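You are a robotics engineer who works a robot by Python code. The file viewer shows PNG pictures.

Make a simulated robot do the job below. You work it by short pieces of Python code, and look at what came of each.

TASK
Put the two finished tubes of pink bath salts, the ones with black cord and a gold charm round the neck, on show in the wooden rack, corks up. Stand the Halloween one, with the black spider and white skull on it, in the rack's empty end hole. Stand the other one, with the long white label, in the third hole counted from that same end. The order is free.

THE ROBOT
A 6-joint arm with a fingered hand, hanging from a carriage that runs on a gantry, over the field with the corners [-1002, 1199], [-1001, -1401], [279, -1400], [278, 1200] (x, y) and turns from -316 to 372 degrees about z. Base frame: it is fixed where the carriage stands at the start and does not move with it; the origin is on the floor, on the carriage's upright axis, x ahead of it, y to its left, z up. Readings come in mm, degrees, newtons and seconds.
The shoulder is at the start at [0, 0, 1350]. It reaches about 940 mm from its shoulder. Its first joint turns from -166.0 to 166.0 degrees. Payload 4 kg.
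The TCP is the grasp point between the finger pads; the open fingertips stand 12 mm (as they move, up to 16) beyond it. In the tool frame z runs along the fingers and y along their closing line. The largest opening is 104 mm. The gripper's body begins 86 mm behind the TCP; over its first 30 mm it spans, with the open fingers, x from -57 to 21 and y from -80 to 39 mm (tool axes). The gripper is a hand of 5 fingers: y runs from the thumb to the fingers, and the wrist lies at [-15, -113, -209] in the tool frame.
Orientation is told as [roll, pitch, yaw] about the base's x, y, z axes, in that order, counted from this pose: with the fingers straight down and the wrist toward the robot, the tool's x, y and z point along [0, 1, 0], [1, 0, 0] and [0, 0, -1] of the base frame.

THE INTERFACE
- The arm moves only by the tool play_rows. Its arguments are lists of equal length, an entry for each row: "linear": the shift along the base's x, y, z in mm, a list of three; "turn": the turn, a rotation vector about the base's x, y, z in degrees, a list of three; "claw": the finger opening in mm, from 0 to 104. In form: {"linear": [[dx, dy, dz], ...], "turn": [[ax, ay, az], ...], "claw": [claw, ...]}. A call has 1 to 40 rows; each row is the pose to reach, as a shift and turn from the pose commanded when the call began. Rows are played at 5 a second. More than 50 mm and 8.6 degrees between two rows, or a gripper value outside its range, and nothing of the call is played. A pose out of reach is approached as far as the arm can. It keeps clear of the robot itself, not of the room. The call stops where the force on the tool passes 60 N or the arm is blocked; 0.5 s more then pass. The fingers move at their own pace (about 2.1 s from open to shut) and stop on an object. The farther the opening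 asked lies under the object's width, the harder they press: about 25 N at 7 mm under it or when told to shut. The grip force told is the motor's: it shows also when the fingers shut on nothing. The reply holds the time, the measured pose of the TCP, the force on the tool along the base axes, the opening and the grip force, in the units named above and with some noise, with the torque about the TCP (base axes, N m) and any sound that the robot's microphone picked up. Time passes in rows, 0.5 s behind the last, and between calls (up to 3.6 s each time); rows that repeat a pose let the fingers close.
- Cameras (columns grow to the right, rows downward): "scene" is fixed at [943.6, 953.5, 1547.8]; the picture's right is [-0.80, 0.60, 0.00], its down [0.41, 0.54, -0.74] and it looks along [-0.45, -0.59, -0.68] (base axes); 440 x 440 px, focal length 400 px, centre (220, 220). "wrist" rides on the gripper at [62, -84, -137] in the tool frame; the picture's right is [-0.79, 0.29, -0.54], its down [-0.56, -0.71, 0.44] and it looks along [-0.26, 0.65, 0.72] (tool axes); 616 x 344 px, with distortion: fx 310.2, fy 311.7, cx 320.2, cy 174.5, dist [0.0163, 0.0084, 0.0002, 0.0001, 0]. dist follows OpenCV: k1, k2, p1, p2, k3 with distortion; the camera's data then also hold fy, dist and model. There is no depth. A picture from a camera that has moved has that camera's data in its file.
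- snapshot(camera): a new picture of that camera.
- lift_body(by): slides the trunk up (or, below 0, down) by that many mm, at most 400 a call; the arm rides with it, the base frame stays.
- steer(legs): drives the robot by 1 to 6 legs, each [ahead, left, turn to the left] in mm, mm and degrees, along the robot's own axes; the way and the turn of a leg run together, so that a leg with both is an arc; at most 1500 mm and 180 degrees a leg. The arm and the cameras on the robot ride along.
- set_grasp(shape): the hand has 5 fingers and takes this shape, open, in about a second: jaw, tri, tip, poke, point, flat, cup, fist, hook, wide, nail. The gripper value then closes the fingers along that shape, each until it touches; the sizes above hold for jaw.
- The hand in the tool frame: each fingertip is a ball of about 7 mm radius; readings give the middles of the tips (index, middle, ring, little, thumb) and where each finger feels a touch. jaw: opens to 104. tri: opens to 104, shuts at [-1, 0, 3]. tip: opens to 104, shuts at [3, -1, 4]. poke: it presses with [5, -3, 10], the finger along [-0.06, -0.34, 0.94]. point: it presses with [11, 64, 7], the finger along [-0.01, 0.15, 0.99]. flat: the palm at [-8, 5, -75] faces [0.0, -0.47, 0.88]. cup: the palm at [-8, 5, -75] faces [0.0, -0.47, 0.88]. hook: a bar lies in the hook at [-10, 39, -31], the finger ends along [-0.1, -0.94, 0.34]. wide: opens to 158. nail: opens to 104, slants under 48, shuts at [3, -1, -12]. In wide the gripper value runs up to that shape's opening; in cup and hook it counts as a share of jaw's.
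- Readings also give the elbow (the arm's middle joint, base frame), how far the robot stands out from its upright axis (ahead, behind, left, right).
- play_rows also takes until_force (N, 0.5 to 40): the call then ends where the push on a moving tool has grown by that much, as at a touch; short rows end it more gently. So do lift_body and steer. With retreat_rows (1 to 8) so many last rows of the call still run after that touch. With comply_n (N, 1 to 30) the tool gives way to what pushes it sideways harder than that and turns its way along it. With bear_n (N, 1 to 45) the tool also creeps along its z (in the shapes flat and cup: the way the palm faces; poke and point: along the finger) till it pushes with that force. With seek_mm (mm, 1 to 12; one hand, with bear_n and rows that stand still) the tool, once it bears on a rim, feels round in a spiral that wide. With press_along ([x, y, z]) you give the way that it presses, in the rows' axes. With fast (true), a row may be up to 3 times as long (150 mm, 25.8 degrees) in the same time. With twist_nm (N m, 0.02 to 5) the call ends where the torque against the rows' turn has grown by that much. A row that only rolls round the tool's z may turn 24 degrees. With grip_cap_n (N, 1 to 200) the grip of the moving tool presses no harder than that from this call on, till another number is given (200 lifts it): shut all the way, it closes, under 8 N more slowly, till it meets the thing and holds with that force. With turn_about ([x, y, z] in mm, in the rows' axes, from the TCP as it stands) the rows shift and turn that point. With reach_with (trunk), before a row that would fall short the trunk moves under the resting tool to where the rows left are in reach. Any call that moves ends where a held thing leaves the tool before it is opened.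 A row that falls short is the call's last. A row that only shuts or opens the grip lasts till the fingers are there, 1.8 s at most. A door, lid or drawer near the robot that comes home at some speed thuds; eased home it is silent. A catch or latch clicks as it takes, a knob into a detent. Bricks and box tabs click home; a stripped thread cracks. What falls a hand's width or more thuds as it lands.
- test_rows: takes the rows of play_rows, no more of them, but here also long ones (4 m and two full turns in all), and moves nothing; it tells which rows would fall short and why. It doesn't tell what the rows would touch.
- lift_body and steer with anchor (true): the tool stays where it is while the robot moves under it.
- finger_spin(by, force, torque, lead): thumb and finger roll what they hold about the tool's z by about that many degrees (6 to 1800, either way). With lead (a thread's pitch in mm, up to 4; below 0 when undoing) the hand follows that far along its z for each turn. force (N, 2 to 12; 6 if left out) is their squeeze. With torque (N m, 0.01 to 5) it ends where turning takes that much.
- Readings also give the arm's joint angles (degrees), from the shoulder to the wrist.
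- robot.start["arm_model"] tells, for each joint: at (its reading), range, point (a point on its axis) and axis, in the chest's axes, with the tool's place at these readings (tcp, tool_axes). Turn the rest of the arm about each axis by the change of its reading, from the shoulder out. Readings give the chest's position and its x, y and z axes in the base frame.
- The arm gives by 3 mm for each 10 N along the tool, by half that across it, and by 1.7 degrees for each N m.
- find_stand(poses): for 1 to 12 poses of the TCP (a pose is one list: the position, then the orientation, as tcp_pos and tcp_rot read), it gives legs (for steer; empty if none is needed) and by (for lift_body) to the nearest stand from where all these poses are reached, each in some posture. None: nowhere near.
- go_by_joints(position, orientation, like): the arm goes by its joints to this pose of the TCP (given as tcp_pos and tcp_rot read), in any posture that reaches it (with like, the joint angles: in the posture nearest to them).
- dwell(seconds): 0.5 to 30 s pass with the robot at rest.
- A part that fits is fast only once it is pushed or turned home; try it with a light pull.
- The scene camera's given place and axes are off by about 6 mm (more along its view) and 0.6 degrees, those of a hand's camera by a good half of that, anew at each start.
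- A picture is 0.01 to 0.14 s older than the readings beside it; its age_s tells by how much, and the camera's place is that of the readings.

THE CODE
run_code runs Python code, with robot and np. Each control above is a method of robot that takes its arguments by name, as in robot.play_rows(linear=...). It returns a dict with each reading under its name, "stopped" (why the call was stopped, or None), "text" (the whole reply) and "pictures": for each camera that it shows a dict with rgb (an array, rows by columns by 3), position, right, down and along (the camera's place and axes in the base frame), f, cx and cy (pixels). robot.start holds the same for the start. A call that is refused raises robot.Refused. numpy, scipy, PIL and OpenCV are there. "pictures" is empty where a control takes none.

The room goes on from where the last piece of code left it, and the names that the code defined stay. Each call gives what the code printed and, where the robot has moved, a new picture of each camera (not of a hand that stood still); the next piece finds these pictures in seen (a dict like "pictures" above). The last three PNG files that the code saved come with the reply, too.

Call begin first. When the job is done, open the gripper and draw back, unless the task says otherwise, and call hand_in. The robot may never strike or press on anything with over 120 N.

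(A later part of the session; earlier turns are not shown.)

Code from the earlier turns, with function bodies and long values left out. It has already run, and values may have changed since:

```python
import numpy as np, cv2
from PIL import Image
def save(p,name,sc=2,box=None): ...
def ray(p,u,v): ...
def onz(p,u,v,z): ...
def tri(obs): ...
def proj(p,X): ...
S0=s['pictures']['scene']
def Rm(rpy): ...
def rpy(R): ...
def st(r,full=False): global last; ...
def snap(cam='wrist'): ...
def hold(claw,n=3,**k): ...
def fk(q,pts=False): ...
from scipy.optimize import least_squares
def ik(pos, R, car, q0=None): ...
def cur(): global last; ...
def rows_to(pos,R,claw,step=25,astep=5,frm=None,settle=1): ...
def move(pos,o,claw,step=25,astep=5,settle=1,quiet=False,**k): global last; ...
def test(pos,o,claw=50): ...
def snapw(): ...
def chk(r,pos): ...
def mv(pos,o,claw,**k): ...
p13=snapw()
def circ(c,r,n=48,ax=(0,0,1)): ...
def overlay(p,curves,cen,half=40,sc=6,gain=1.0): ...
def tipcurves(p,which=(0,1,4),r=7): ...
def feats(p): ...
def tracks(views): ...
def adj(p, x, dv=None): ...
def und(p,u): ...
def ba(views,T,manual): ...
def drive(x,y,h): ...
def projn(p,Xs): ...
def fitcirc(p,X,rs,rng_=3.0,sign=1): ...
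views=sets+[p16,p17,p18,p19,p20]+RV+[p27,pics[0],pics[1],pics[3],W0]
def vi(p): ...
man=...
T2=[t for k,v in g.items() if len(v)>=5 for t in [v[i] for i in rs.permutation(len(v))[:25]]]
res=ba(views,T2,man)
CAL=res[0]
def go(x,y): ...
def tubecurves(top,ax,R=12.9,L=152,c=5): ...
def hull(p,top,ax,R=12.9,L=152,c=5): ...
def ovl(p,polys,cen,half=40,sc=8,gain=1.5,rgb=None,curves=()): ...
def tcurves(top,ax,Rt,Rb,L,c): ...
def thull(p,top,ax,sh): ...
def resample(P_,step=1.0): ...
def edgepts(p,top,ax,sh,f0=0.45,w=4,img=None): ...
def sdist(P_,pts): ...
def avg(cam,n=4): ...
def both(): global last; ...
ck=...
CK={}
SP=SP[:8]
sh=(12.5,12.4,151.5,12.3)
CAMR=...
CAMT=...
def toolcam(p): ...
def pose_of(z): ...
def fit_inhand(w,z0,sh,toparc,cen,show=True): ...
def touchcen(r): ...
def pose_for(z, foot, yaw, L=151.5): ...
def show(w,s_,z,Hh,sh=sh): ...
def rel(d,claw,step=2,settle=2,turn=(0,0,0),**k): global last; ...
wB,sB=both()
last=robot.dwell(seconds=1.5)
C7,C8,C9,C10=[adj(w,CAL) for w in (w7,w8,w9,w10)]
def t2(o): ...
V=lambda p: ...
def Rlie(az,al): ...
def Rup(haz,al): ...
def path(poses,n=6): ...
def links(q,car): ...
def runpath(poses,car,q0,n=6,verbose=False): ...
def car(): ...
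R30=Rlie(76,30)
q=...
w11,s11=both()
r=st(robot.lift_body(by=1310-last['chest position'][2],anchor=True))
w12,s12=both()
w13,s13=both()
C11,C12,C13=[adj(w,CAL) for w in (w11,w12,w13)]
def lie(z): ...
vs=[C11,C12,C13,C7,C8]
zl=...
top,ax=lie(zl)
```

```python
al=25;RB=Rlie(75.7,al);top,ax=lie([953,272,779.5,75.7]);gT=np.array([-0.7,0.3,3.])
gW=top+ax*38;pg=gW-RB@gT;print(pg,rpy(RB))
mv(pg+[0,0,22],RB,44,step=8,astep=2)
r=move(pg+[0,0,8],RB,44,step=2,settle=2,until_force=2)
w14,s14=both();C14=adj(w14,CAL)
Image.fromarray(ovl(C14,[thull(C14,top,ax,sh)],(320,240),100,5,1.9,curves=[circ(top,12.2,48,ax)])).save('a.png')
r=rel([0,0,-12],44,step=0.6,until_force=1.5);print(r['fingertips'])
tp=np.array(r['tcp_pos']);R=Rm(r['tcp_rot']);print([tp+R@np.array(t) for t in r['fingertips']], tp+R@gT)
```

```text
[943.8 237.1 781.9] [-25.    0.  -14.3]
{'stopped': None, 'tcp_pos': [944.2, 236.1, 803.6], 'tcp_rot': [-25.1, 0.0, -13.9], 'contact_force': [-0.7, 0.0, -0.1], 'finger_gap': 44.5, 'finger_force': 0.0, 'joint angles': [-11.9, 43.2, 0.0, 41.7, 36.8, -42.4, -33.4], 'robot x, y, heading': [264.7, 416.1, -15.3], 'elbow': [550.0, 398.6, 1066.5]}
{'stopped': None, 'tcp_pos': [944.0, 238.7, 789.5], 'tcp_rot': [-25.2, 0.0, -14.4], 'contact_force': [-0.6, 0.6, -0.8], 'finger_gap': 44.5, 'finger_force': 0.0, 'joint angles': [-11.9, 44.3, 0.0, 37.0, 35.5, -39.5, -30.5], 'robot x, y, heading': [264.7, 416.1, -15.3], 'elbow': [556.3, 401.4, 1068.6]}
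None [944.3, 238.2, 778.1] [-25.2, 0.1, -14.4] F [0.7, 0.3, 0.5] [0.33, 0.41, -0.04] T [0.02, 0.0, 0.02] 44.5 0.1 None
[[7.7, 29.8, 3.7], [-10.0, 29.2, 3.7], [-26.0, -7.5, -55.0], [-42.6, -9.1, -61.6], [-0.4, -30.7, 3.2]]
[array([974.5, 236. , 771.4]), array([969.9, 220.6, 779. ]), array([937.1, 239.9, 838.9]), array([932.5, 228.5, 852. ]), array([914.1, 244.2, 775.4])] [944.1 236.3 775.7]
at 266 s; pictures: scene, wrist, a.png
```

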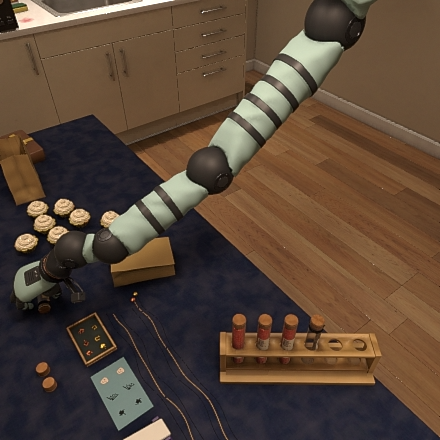

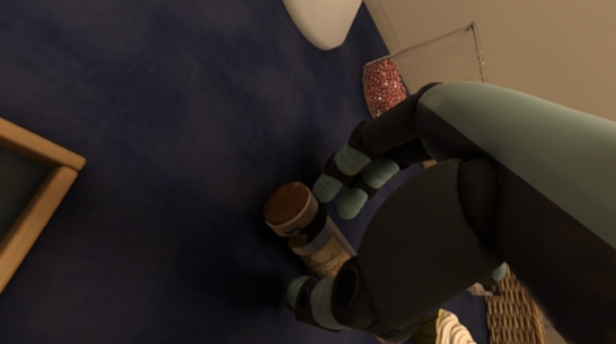

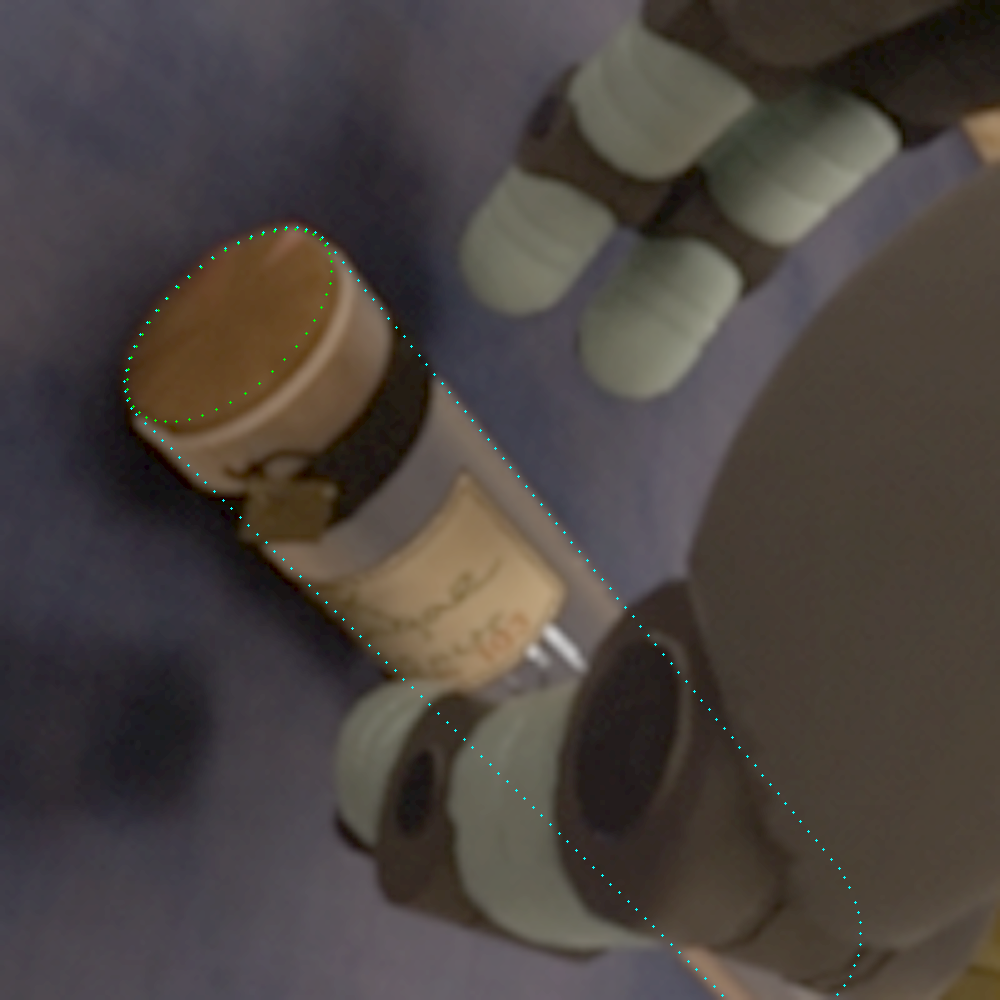

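```python
r=rel([0,0,-7],44,step=0.4,until_force=1.5);print(r['fingertips'])
tp=np.array(r['tcp_pos']);R=Rm(r['tcp_rot']);print([tp+R@np.array(t) for t in r['fingertips']], tp+R@gT)
w15,s15=both();print(last['text']);C15=adj(w15,CAL)
if last.get('touch'): print([tp+R@np.array(t) for t in last['touch'] if t])
Image.fromarray(ovl(C15,[thull(C15,top,ax,sh)],(320,240),100,5,1.9,curves=[circ(top,12.2,48,ax)]+tipcurves(C15))).save('a.png')
```

```text
stopped in row 7: the force on the tool changed by as much as was asked; the commanded pose now lies on the row's line, as far along as the tool got [943.3, 236.8, 776.6] [-25.2, 0.0, -14.4] F [0.1, 0.3, 0.0] None T [0.0, -0.04, -0.02] 44.4 0.0 [[12.2, 31.7, 11.4], None, None, None, None]
[[7.6, 29.3, 4.3], [-10.0, 29.2, 3.7], [-26.0, -7.5, -55.0], [-42.6, -9.1, -61.6], [-0.4, -30.7, 3.2]]
[array([972.9, 234.4, 769.5]), array([968.9, 219.2, 777.5]), array([936. , 238.6, 837.4]), array([931.4, 227.1, 850.5]), array([913.1, 242.8, 773.9])] [943.1 234.9 774.2]
time_s: 268.1
tcp_pos: [943.3, 236.8, 776.6]
tcp_rot: [-25.2, 0.0, -14.4]
contact_force: [0.0, -0.1, 0.6]
mean force: [0.39, -0.04, 0.45]
torque: [-0.04, -0.02, -0.01]
finger_gap: 43.8
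finger_force: 0.1
shape: tri
fingertips: [[7.6, 29.3, 4.3], [-10.0, 29.2, 3.7], [-26.0, -7.5, -55.0], [-42.6, -9.1, -61.6], [-0.4, -30.7, 3.2]]
touch: [[12.4, 30.4, 11.9], -, -, -, -]
joint angles: [-11.7, 45.1, 0.0, 32.6, 33.7, -36.6, -28.1]
elbow: [558.7, 399.9, 1073.3]
trunk travel left (down, up): [-343.0, 255.0]
robot x, y, heading: [264.7, 416.1, -15.3]
stands out: [764.0, 94.0, 157.0, 94.0]
chest position: [267.0, 418.1, 1313.6]
chest axes: [[0.9652, -0.2614, 0.0], [0.2614, 0.9652, 0.0], [0.0, 0.0, 1.0]]
[array([974.3, 235.2, 760.6])]
at 268 s; pictures: scene, wrist, a.png
```

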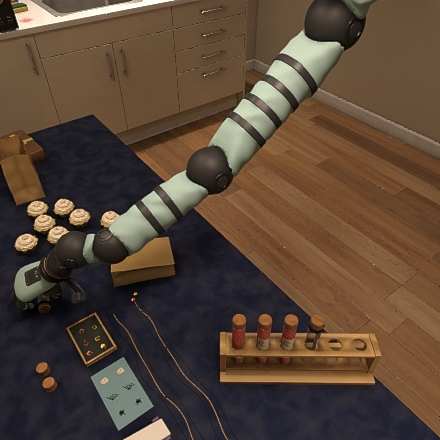

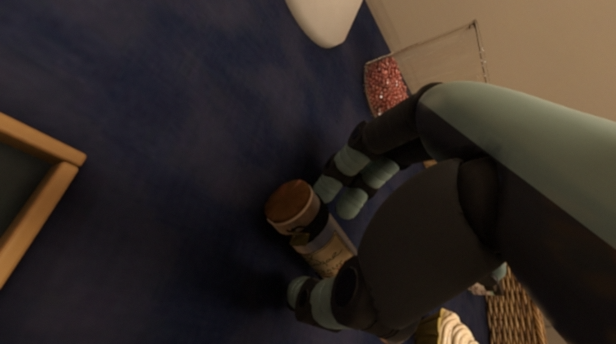

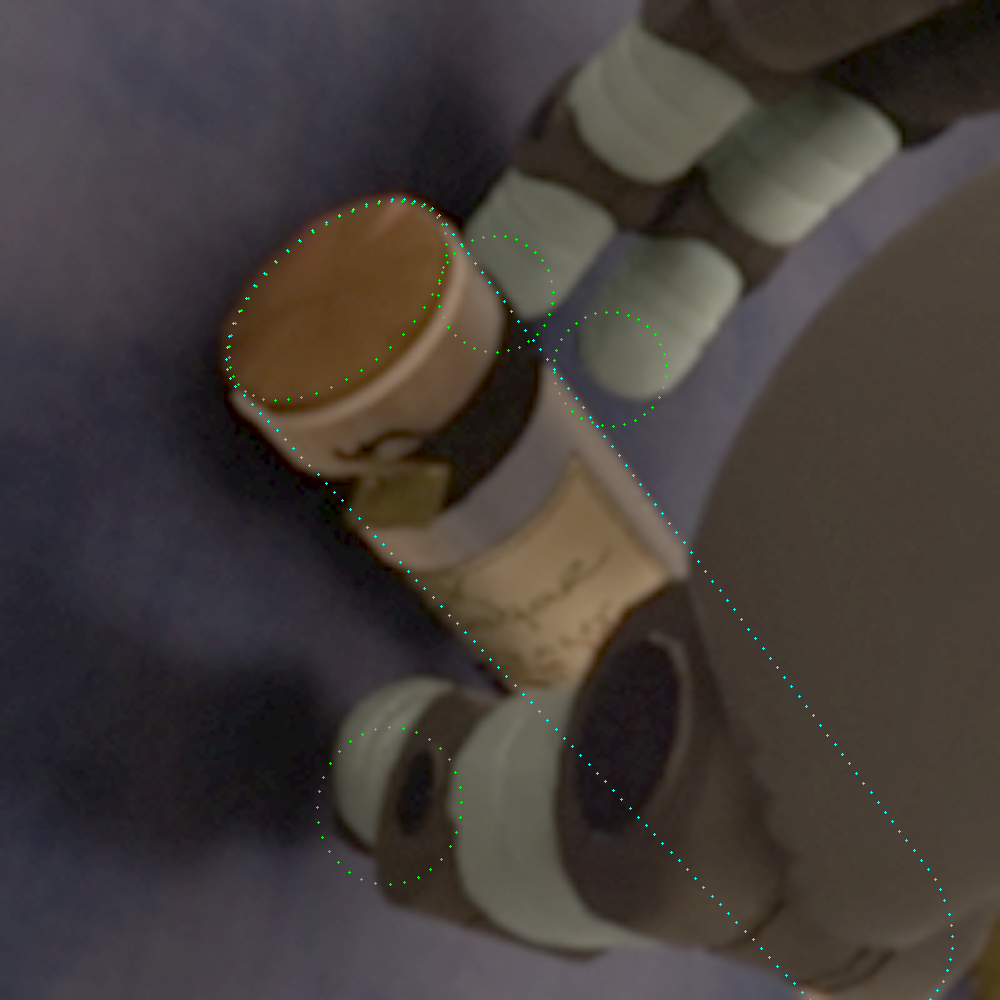

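```python
r=rel([0,0,0.7],44,step=1)
G=19
cl=[40,36,33,30,28,26,24,22,20,G,G,G,G]
r=st(robot.play_rows(linear=[[0,0,0]]*len(cl),turn=[[0,0,0]]*len(cl),claw=cl,grip_cap_n=7));print(r.get('touch'),r['fingertips'])
w16,s16=both()
for i in range(3):
    r=robot.dwell(seconds=2);last=r;print(r['finger_gap'],r['finger_force'],r.get('touch'),r['fingertips'][:2],r['fingertips'][4],r['mean force'])
w17,s17=both()
Image.fromarray(np.hstack([ovl(adj(w,CAL),[thull(C15,top,ax,sh)],(320,240),80,5,2.0) for w in (w16,w17)])).save('a.png')
```

```text
None [943.3, 236.8, 776.6] [-25.2, 0.0, -14.4] F [-0.4, -0.1, 0.3] [0.22, 0.19, 0.34] T [0.0, -0.03, 0.0] 43.8 0.0 None
{'stopped': None, 'tcp_pos': [943.8, 238.6, 777.3], 'tcp_rot': [-25.2, 0.1, -14.3], 'contact_force': [-0.1, 0.1, 0.1], 'finger_gap': 23.0, 'finger_force': 7.1, 'joint angles': [-11.8, 45.2, 0.0, 32.6, 33.8, -36.6, -28.1], 'robot x, y, heading': [264.7, 416.1, -15.3], 'elbow': [559.1, 402.7, 1076.2]}
[[7.3, 14.2, 2.9], [-9.4, 13.0, 4.7], None, None, [-0.2, -11.1, 3.1]] [[7.3, 19.2, 3.6], [-10.3, 18.1, 4.6], [-27.1, -6.2, -64.8], [-41.9, -9.1, -69.0], [0.0, -17.3, 2.7]]
23.0 6.5 [[7.0, 13.7, 3.0], [-8.6, 13.1, 4.6], None, None, [-0.3, -11.1, 2.8]] [[7.3, 19.2, 3.6], [-10.3, 18.1, 4.6]] [0.0, -17.3, 2.7] [-0.09, 0.23, 0.04]
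23.0 7.4 [[7.0, 14.3, 2.9], [-8.9, 13.9, 4.8], None, None, [0.3, -10.9, 3.0]] [[7.3, 19.2, 3.6], [-10.3, 18.1, 4.6]] [0.0, -17.3, 2.7] [0.15, 0.12, -0.22]
23.3 6.6 [[7.3, 12.7, 3.3], [-8.9, 13.2, 5.3], None, None, [-0.4, -12.1, 3.2]] [[7.3, 19.2, 3.6], [-10.0, 18.0, 3.1]] [-0.5, -17.3, 3.7] [0.26, 0.07, -0.03]
at 279 s; pictures: scene, wrist, a.png
```

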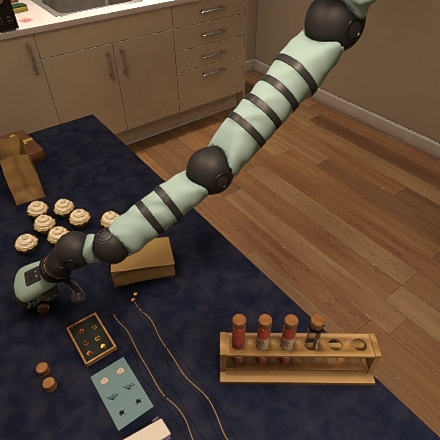

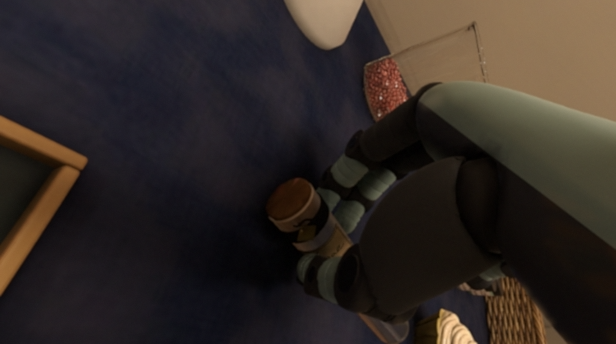

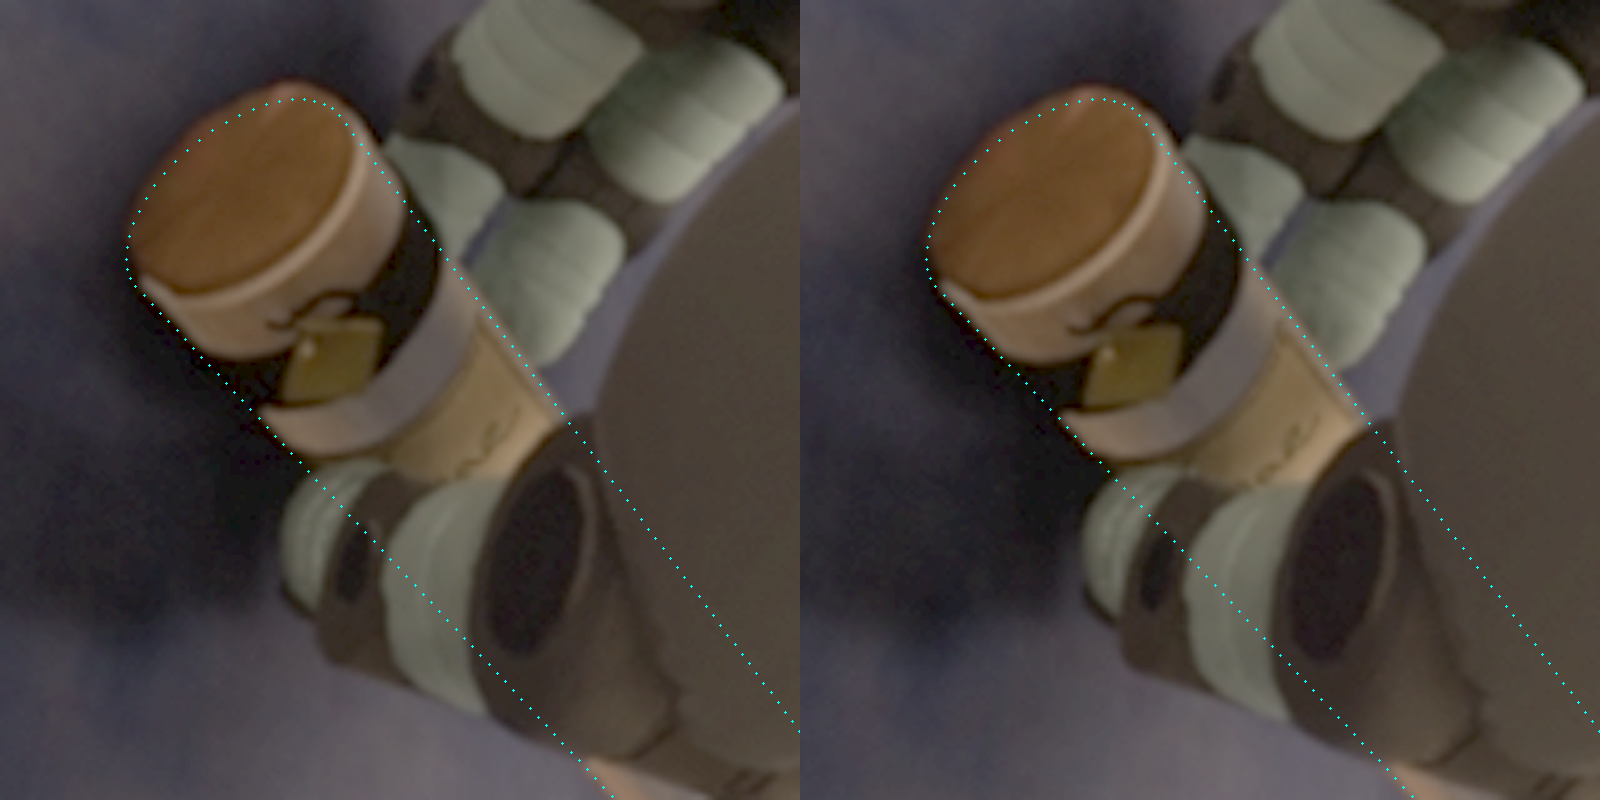

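```python
Rg=Rm(last['tcp_rot']);tg=np.array(last['tcp_pos'])
r=rel([0,0,8],G,step=2)
w18,s18=both()
r=robot.dwell(seconds=2);last=r;print(r['finger_gap'],r['finger_force'],r.get('touch'),r['mean force'])
w19,s19=both()
g_=lambda w:(255*(w['rgb'][165:344,250:430]/255.)**(1/2.0)).astype(np.uint8)
save(np.hstack([g_(w) for w in (w17,w18,w19)]),'a.png',3.6)
```

```text
None [945.2, 237.7, 785.0] [-25.0, 0.0, -14.4] F [-0.4, 0.2, 0.1] [0.2, 0.35, -0.03] T [0.01, -0.01, 0.0] 23.3 6.7 [[7.2, 13.0, 3.1], [-9.4, 12.7, 5.2], None, None, [-0.2, -11.0, 2.0]]
22.8 7.3 [[7.5, 13.3, 3.4], [-9.3, 12.7, 5.3], None, None, [0.2, -11.6, 3.4]] [0.0, 0.06, -0.14]
at 283 s; pictures: scene, wrist, a.png
```

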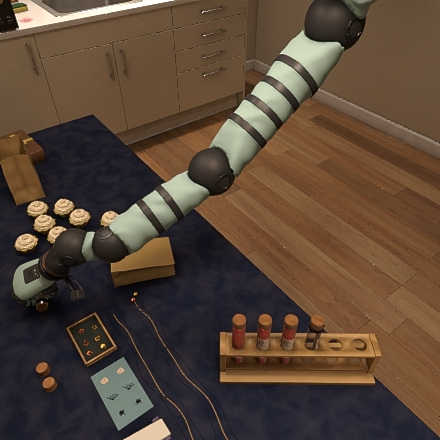

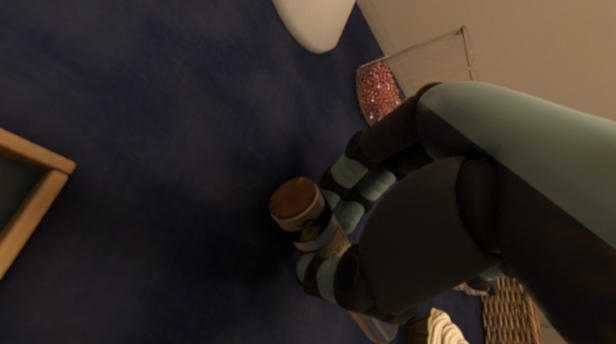

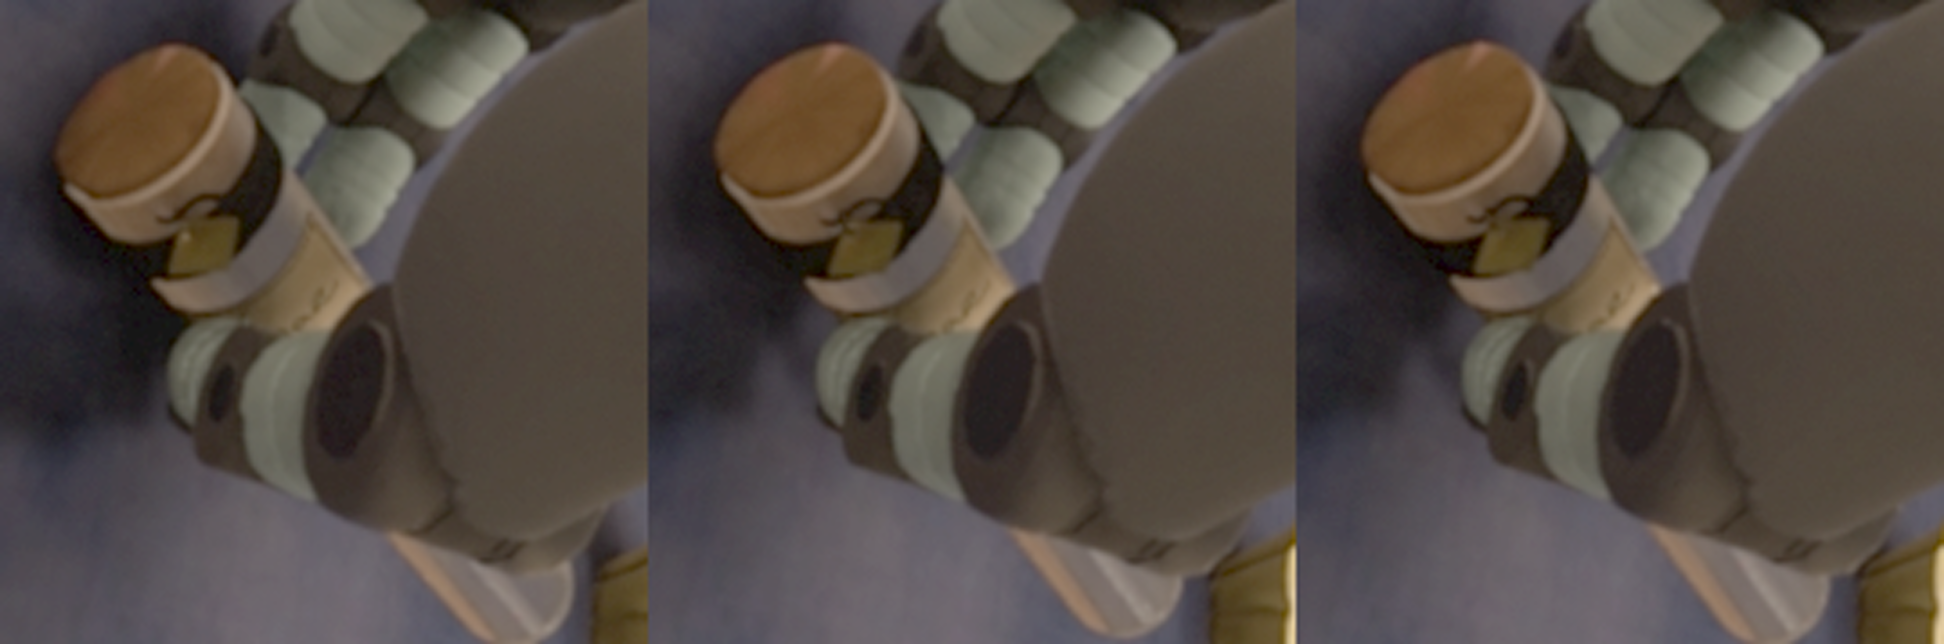

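```python
r=rel([-0.6,-2.4,16],G,step=2)
w20,s20=both()
save(np.hstack([g_(w) for w in (w17,w19,w20)]),'a.png',3.6)
save((255*(s20['rgb']/255.)**(1/1.6)).astype(np.uint8),'b.png',8,(0,240,100,340))
```

```text
None [943.6, 235.7, 800.0] [-25.0, 0.1, -14.4] F [-0.1, -0.3, 0.1] [0.27, -0.34, -0.28] T [-0.02, 0.04, -0.03] 22.8 7.4 [[6.1, 12.8, 3.4], [-8.8, 13.3, 4.8], None, None, [0.6, -11.9, 3.0]]
at 286 s; pictures: scene, wrist, a.png, b.png
```

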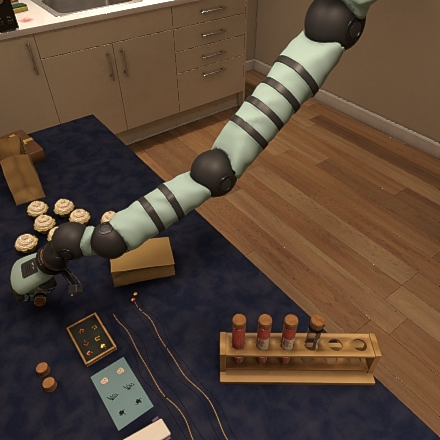

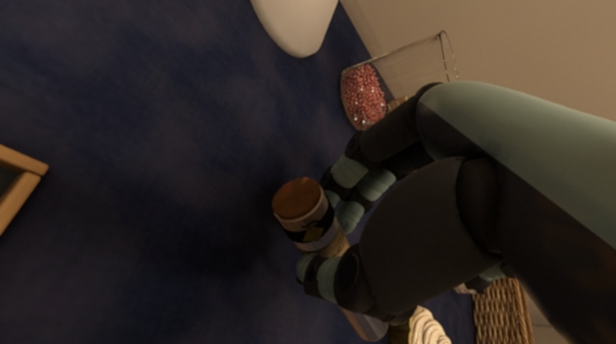

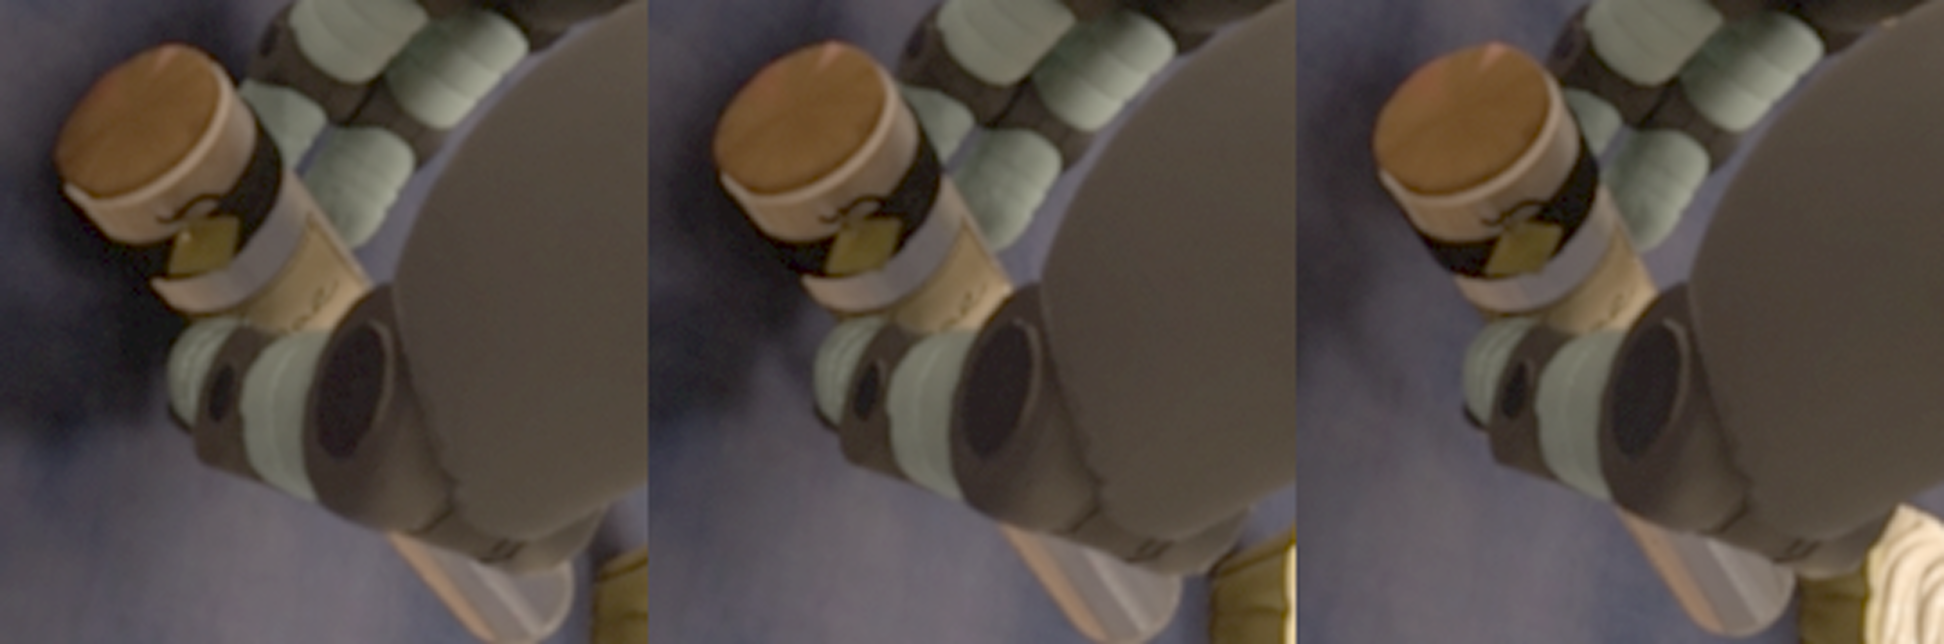

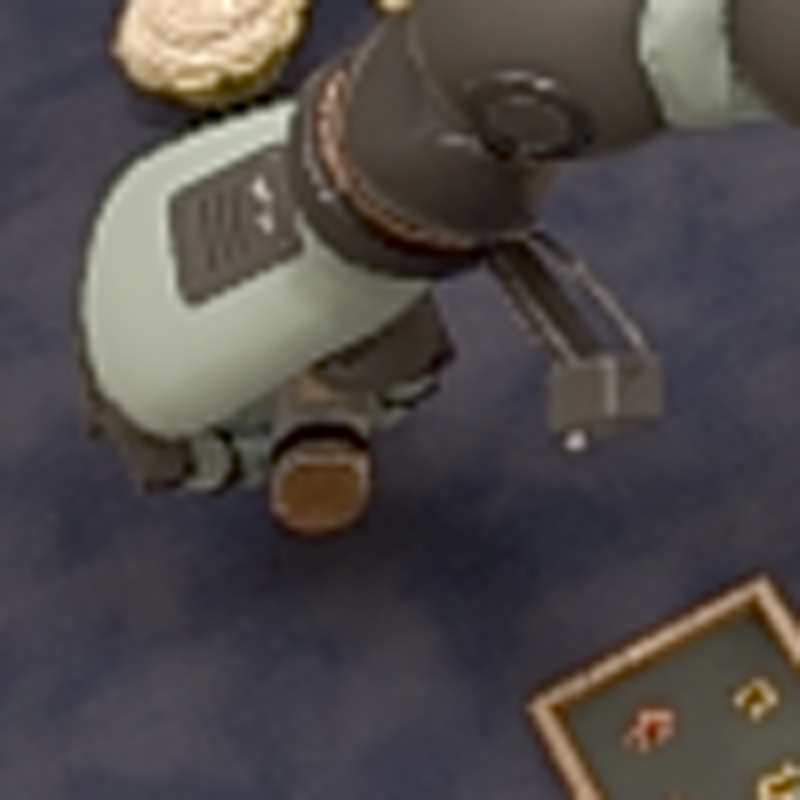

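```python
tgt=(900,280,990);Rt=Rup(22,35)
print(np.round(runpath([(last['tcp_pos'],Rm(last['tcp_rot'])),(tgt,Rt)],car(),last['joint angles'],8,True),0))
rows=rows_to(tgt,Rt,G,step=14,astep=5.5,settle=2)
t=robot.test_rows(**rows)['text'];print(t)
if t.startswith('every row'):
    r=st(robot.play_rows(**rows));print(r['text'])
    w21,s21=both()
    save(np.hstack([g_(w) for w in (w17,w20,w21)]),'a.png',3.6)
    save((255*(s21['rgb']/255.)**(1/1.6)).astype(np.uint8),'b.png',7,(0,190,140,330))
```

```text
[943.5 235.7 799.9] [-12.1  44.3   0.   38.8  36.4 -41.  -31.9] 0.0 [ 553.4  399.7 1070.5] [ 792.7  386.2 1003.6]
[938.1 241.2 823.7] [-10.7  38.3   0.   54.7  35.7 -48.9 -25.4] 0.0 [ 526.2  395.1 1041.8] [ 773.   375.3 1017.2]
[932.6 246.8 847.4] [ -9.2  34.    0.   66.2  33.4 -54.3 -16.1] 0.0 [ 504.5  390.6 1022.8] [ 751.9  364.4 1029.5]
[927.2 252.3 871.2] [ -7.7  30.3   0.   75.6  29.7 -58.   -4.6] 0.0 [ 484.8  386.7 1008. ] [ 729.4  354.2 1039.1]
[921.8 257.9 895. ] [ -6.2  27.    0.   83.4  25.1 -60.2   8.4] 0.0 [466.  383.9 995.5] [ 706.5  345.4 1046.1]
[916.3 263.4 918.7] [ -5.   23.9   0.   90.1  20.4 -61.1  22.2] 0.0 [448.2 382.6 985.1] [ 684.3  339.5 1050.9]
[910.9 268.9 942.5] [ -4.2  21.1   0.   95.8  17.1 -60.8  35.3] 0.0 [431.9 383.3 976.5] [ 663.9  338.  1054.2]
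[905.4 274.5 966.2] [ -4.3  18.6   0.  100.6  16.2 -59.5  47. ] 0.0 [417.6 386.5 969.4] [ 646.3  342.2 1056.7]
[900. 280. 990.] [ -5.5  16.5   0.  104.7  18.1 -57.6  56.7] 0.0 [405.6 391.7 963.9] [ 632.1  352.6 1059.2]
[  0.  36. -61.  39. 105. 964.  57.]
every row is in reach
fingertips at the last pose, as now bent (base frame): [[913.0, 266.0, 994.0], [904.0, 262.0, 980.0], [834.0, 257.0, 1007.0], [821.0, 256.0, 996.0], [896.0, 297.0, 989.0]]
{'stopped': None, 'tcp_pos': [900.9, 278.9, 992.1], 'tcp_rot': [55.2, 0.4, -68.0], 'contact_force': [0.0, 0.1, -0.2], 'finger_gap': 22.8, 'finger_force': 7.1, 'joint angles': [-4.9, 16.3, 0.0, 105.3, 17.4, -58.1, 57.4], 'robot x, y, heading': [264.7, 416.1, -15.3], 'elbow': [406.8, 391.0, 960.8]}
time_s: 290.3
tcp_pos: [900.9, 278.9, 992.1]
tcp_rot: [55.2, 0.4, -68.0]
contact_force: [0.0, 0.1, -0.2]
mean force: [-0.13, 0.17, -0.54]
torque: [-0.03, -0.03, -0.02]
finger_gap: 22.8
finger_force: 7.1
shape: tri
fingertips: [[6.8, 18.4, 3.3], [-11.4, 17.9, 3.4], [-26.6, -4.1, -66.2], [-42.3, -7.0, -69.5], [-0.1, -18.6, 3.4]]
touch: [[6.4, 12.4, 3.3], [-9.4, 13.3, 5.3], -, -, [0.4, -11.9, 3.2]]
joint angles: [-4.9, 16.3, 0.0, 105.3, 17.4, -58.1, 57.4]
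elbow: [406.8, 391.0, 960.8]
joints allow a turn about the tool's z of: [30.0, -120.0]
trunk travel left (down, up): [-343.0, 255.0]
robot x, y, heading: [264.7, 416.1, -15.3]
stands out: [674.0, 94.0, 112.0, 94.0]
chest position: [266.9, 418.1, 1313.6]
chest axes: [[0.9652, -0.2614, -0.0001], [0.2614, 0.9652, 0.0], [0.0001, 0.0, 1.0]]
at 291 s; pictures: scene, wrist, a.png, b.png
```

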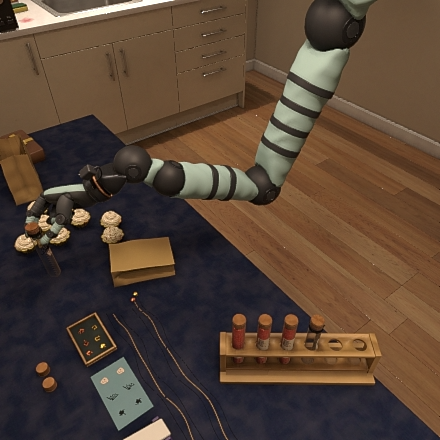

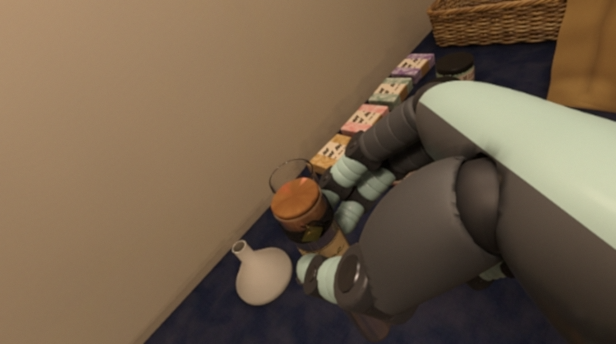

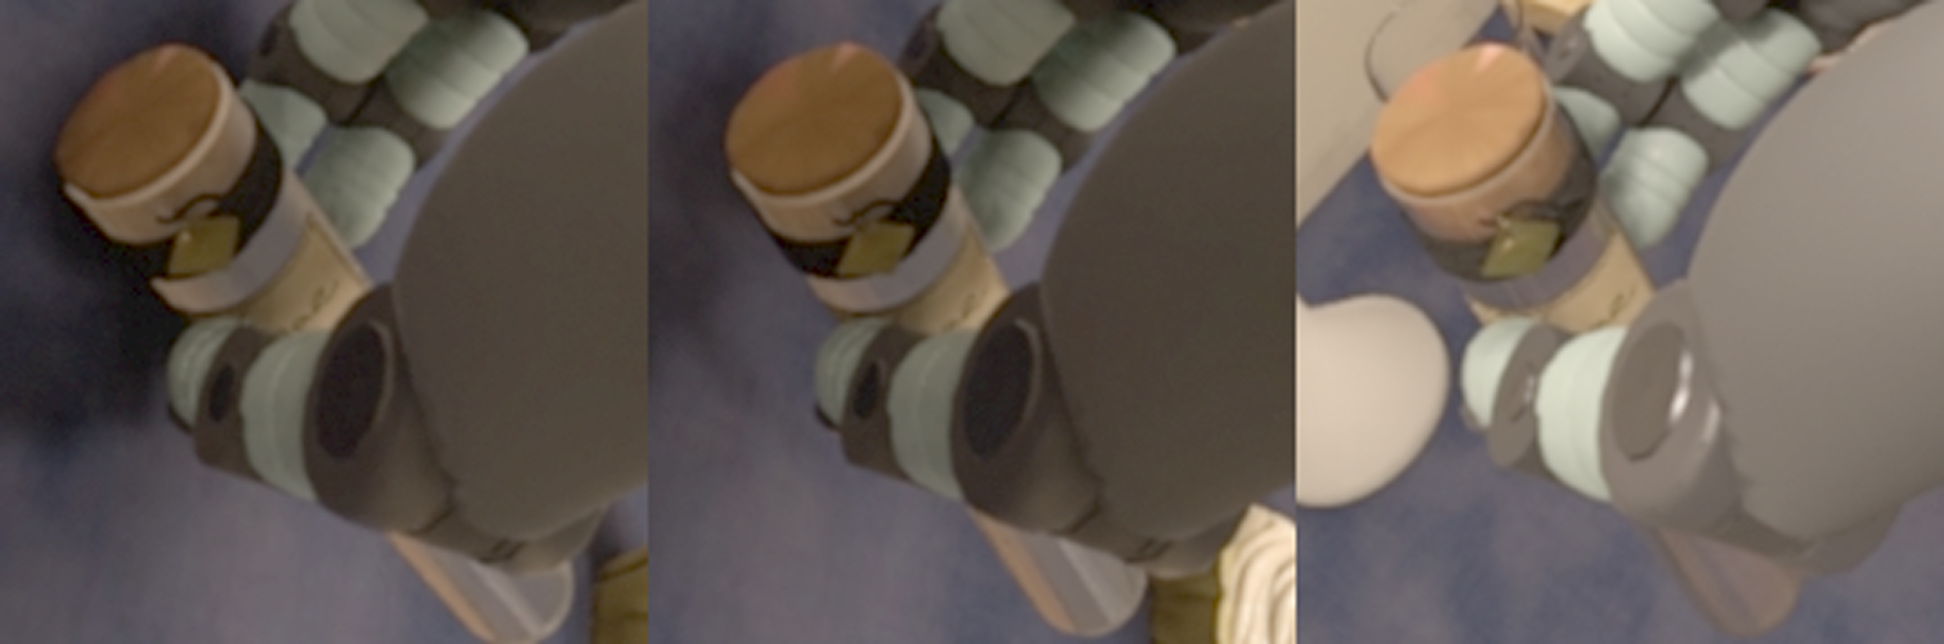

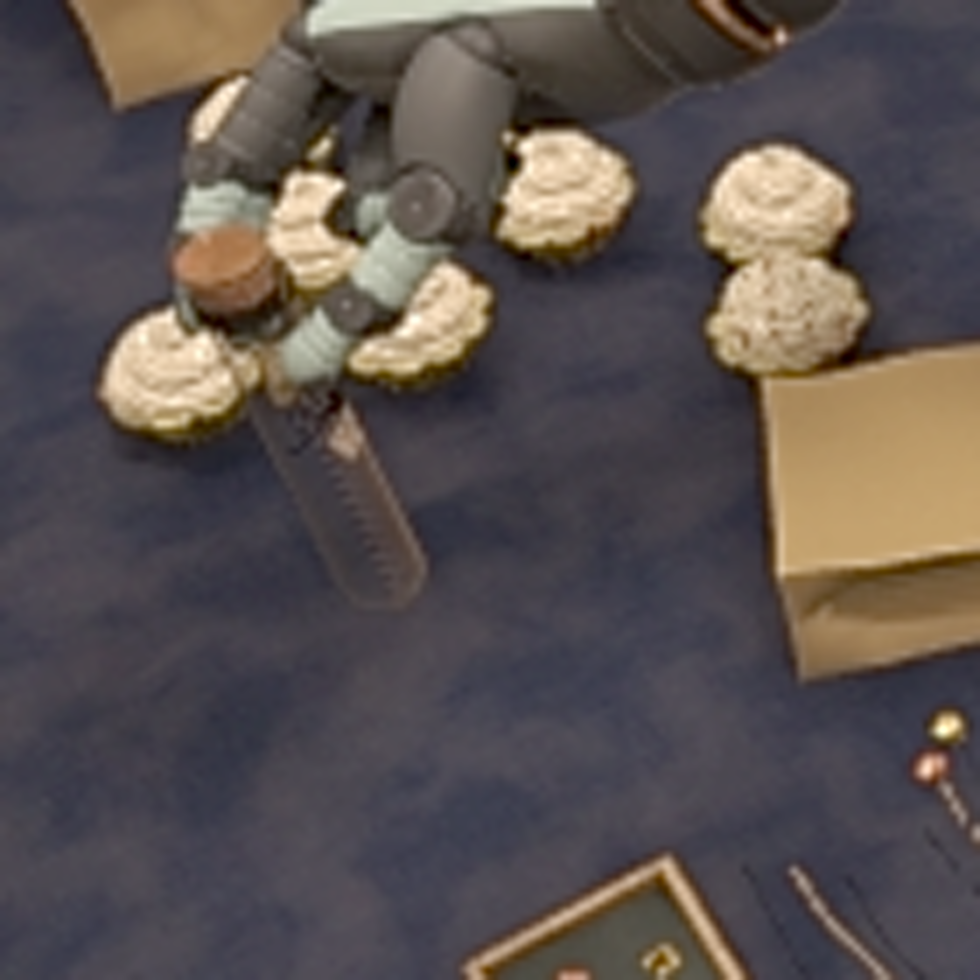

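```python
TO=[(wB['tips'][0],(325.8,185.0)),(wB['tips'][1],(349.3,202.2)),(w14['tips'][0],(323.6,191.6)),(w14['tips'][1],(347.4,208.4)),(p13['tips'][0],(327.9,175.4)),(p13['tips'][1],(351.9,192.5))]
def tc(cal):
    q=dict(w14);q['position']=CAMT.copy();q['right'],q['down'],q['along']=CAMR;return adj(q,cal)
def f(x):
    cal=np.r_[x,CAL[3:]];dz=(CAMR.T@(x-CAL[:3]))[2]
    return np.r_[np.concatenate([(proj(tc(cal),t)-u)/1.5 for t,u in TO]),(dz-5.0)/1.0,(x-CAL[:3])/[2.5,2.5,4]]
o=least_squares(f,CAL[:3]);print(o.x,CAL,'tool shift',CAMR.T@(o.x-CAL[:3]),np.round(o.fun,1))
CAL_old=CAL.copy();CALt=o.x
def ba2(views,T,manual,t0):
    I=np.array([t[0][0][0] for t in T]);J=np.array([t[0][1][0] for t in T])
    U=np.array([und(views[0],t[0][0][1]) for t in T]);V_=np.array([und(views[0],t[0][1][1]) for t in T]);n=len(views)
    def f(z):
        x=z[:6];dv=z[6:6+6*n].reshape(n,6);Xs=z[6+6*n:].reshape(-1,3)
        vs=[adj(p,x,d) for p,d in zip(views,dv)]
        C=np.array([[v['right'],v['down'],v['along']] for v in vs]);O=np.array([v['position'] for v in vs])
        a=np.einsum('ni,nij->nj',U,C[I]);b=np.einsum('ni,nij->nj',V_,C[J]);t=O[J]-O[I]
        na=np.cross(t,a);nb=np.cross(t,b)
        e=np.einsum('ni,ni->n',na,b)/np.sqrt((na**2).sum(1)+(nb**2).sum(1))*310/0.5
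        m=[(proj(vs[i],X)-u)/0.4 for X,ob in zip(Xs,manual) for i,u in ob]
        return np.r_[e,np.ravel(m),(x[:3]-t0)/0.3,x[3:]/0.35,(dv[:,:3]/0.8).ravel(),(dv[:,3:]/0.12).ravel()]
    X0=[tri([(views[i],*u) for i,u in ob])[0] for ob in manual]
    o=least_squares(f,np.r_[t0,np.zeros(3+6*n),np.ravel(X0)],loss='soft_l1',f_scale=1.5)
    return o.x[:6],None,o.x[6:6+6*n].reshape(n,6),o.x[6+6*n:].reshape(-1,3)
res2=ba2(views,T2,man,CALt);CAL=res2[0];print(np.round(CAL,2).tolist(),res2[3],res[3])
XA,XB,H1,H2,H3=res2[3];VA=[adj(v,CAL,d) for v,d in zip(views,res2[2])]
for k,o in ck.items(): CK[k]=tri([(VA[vi(p)],u/2,v/2) for p,u,v in o])[0]
SP=[(X,u) for X,(_,u) in zip([H1,H2,H3,CK[4],CK[5],CK[6],XA,XB],SP)]
f=lambda x:np.r_[np.concatenate([(proj(adj(S0,x),X)-u)/(.3 if i<6 else .6) for i,(X,u) in enumerate(SP)]),x[:3]/[6,6,10],x[3:]/.6]
SCAL=least_squares(f,np.zeros(6)).x;print(np.round(SCAL,2).tolist());SC=adj(S0,SCAL)
```

```text
[-4.7  0.8  2.4] [-1.  -2.2  0.1 -0.2  0.3  0.2] tool shift [ 0.6 -1.7  4.9] [-0.7  0.4 -0.5  0.3  0.9 -0.3 -0.1 -0.6  0.   0.4 -0.1  0.2 -0.1 -1.5
  1.2  0.6]
[-4.57, 0.62, 2.6, -0.14, 0.38, 0.22] [[578.7 -17.6 913.8]
 [802.  141.4 915.7]
 [478.1 785.  838.9]
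 [516.6 755.7 838.9]
 [554.9 726.3 838.5]] [[579.5 -17.9 918.9]
 [802.9 141.1 920.2]
 [478.6 784.5 845.5]
 [516.9 755.3 845.5]
 [555.  726.1 845. ]]
[-10.43, 4.02, -14.07, 0.65, -0.03, -0.29]
at 291 s; pictures: none, as the robot has not moved
```

```python
off=np.array(last['tcp_pos'][:2])-np.array(last['robot x, y, heading'][:2])
go(*(np.array([490,640])-off))
print(last.get('touch'))
off=np.array(last['tcp_pos'][:2])-np.array(last['robot x, y, heading'][:2])
go(*(np.array([476,775])-off))
w22,s22=both();print(last['text'])
save(np.hstack([g_(w) for w in (w21,w22)]),'a.png',4.5)
save((255*(s22['rgb']/255.)**(1/1.3)).astype(np.uint8),'b.png',7,(290,240,430,380))
```

```text
{'stopped': None, 'tcp_pos': [493.9, 637.7, 990.9], 'tcp_rot': [55.2, 0.4, -67.9], 'contact_force': [-0.1, 0.3, 0.2], 'finger_gap': 22.8, 'finger_force': 7.4, 'joint angles': [-4.9, 16.3, 0.0, 105.3, 17.4, -58.0, 57.4], 'robot x, y, heading': [-140.4, 773.3, -14.9], 'elbow': [1.3, 746.7, 964.0]}
[[6.7, 12.8, 2.7], [-8.2, 11.1, 4.9], None, None, [0.4, -12.1, 2.8]]
{'stopped': None, 'tcp_pos': [477.0, 773.9, 990.7], 'tcp_rot': [55.2, 0.4, -67.9], 'contact_force': [0.2, -0.2, -0.4], 'finger_gap': 22.8, 'finger_force': 6.8, 'joint angles': [-4.9, 16.3, 0.0, 105.3, 17.4, -58.1, 57.4], 'robot x, y, heading': [-157.3, 909.9, -15.1], 'elbow': [-19.2, 882.8, 963.3]}
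time_s: 296.0
tcp_pos: [477.0, 774.2, 990.7]
tcp_rot: [55.2, 0.3, -67.8]
contact_force: [-0.9, 0.3, 0.7]
mean force: [-0.02, -0.33, -0.09]
torque: [0.01, 0.03, -0.01]
finger_gap: 22.8
finger_force: 6.6
shape: tri
fingertips: [[6.8, 18.4, 3.3], [-9.9, 16.9, 2.9], [-26.6, -4.1, -66.2], [-42.3, -7.0, -69.5], [-0.1, -18.6, 3.4]]
touch: [[6.7, 12.7, 2.5], [-9.2, 12.2, 5.0], -, -, [-0.2, -12.2, 2.6]]
joint angles: [-4.9, 16.3, 0.0, 105.3, 17.4, -58.1, 57.4]
elbow: [-18.0, 885.4, 962.1]
trunk travel left (down, up): [-343.0, 255.0]
robot x, y, heading: [-157.4, 910.3, -15.1]
stands out: [674.0, 94.0, 112.0, 94.0]
chest position: [-155.9, 910.0, 1313.6]
chest axes: [[0.966, -0.2585, 0.0], [0.2585, 0.966, 0.0], [0.0, 0.0, 1.0]]
at 296 s; pictures: scene, wrist, a.png, b.png
```

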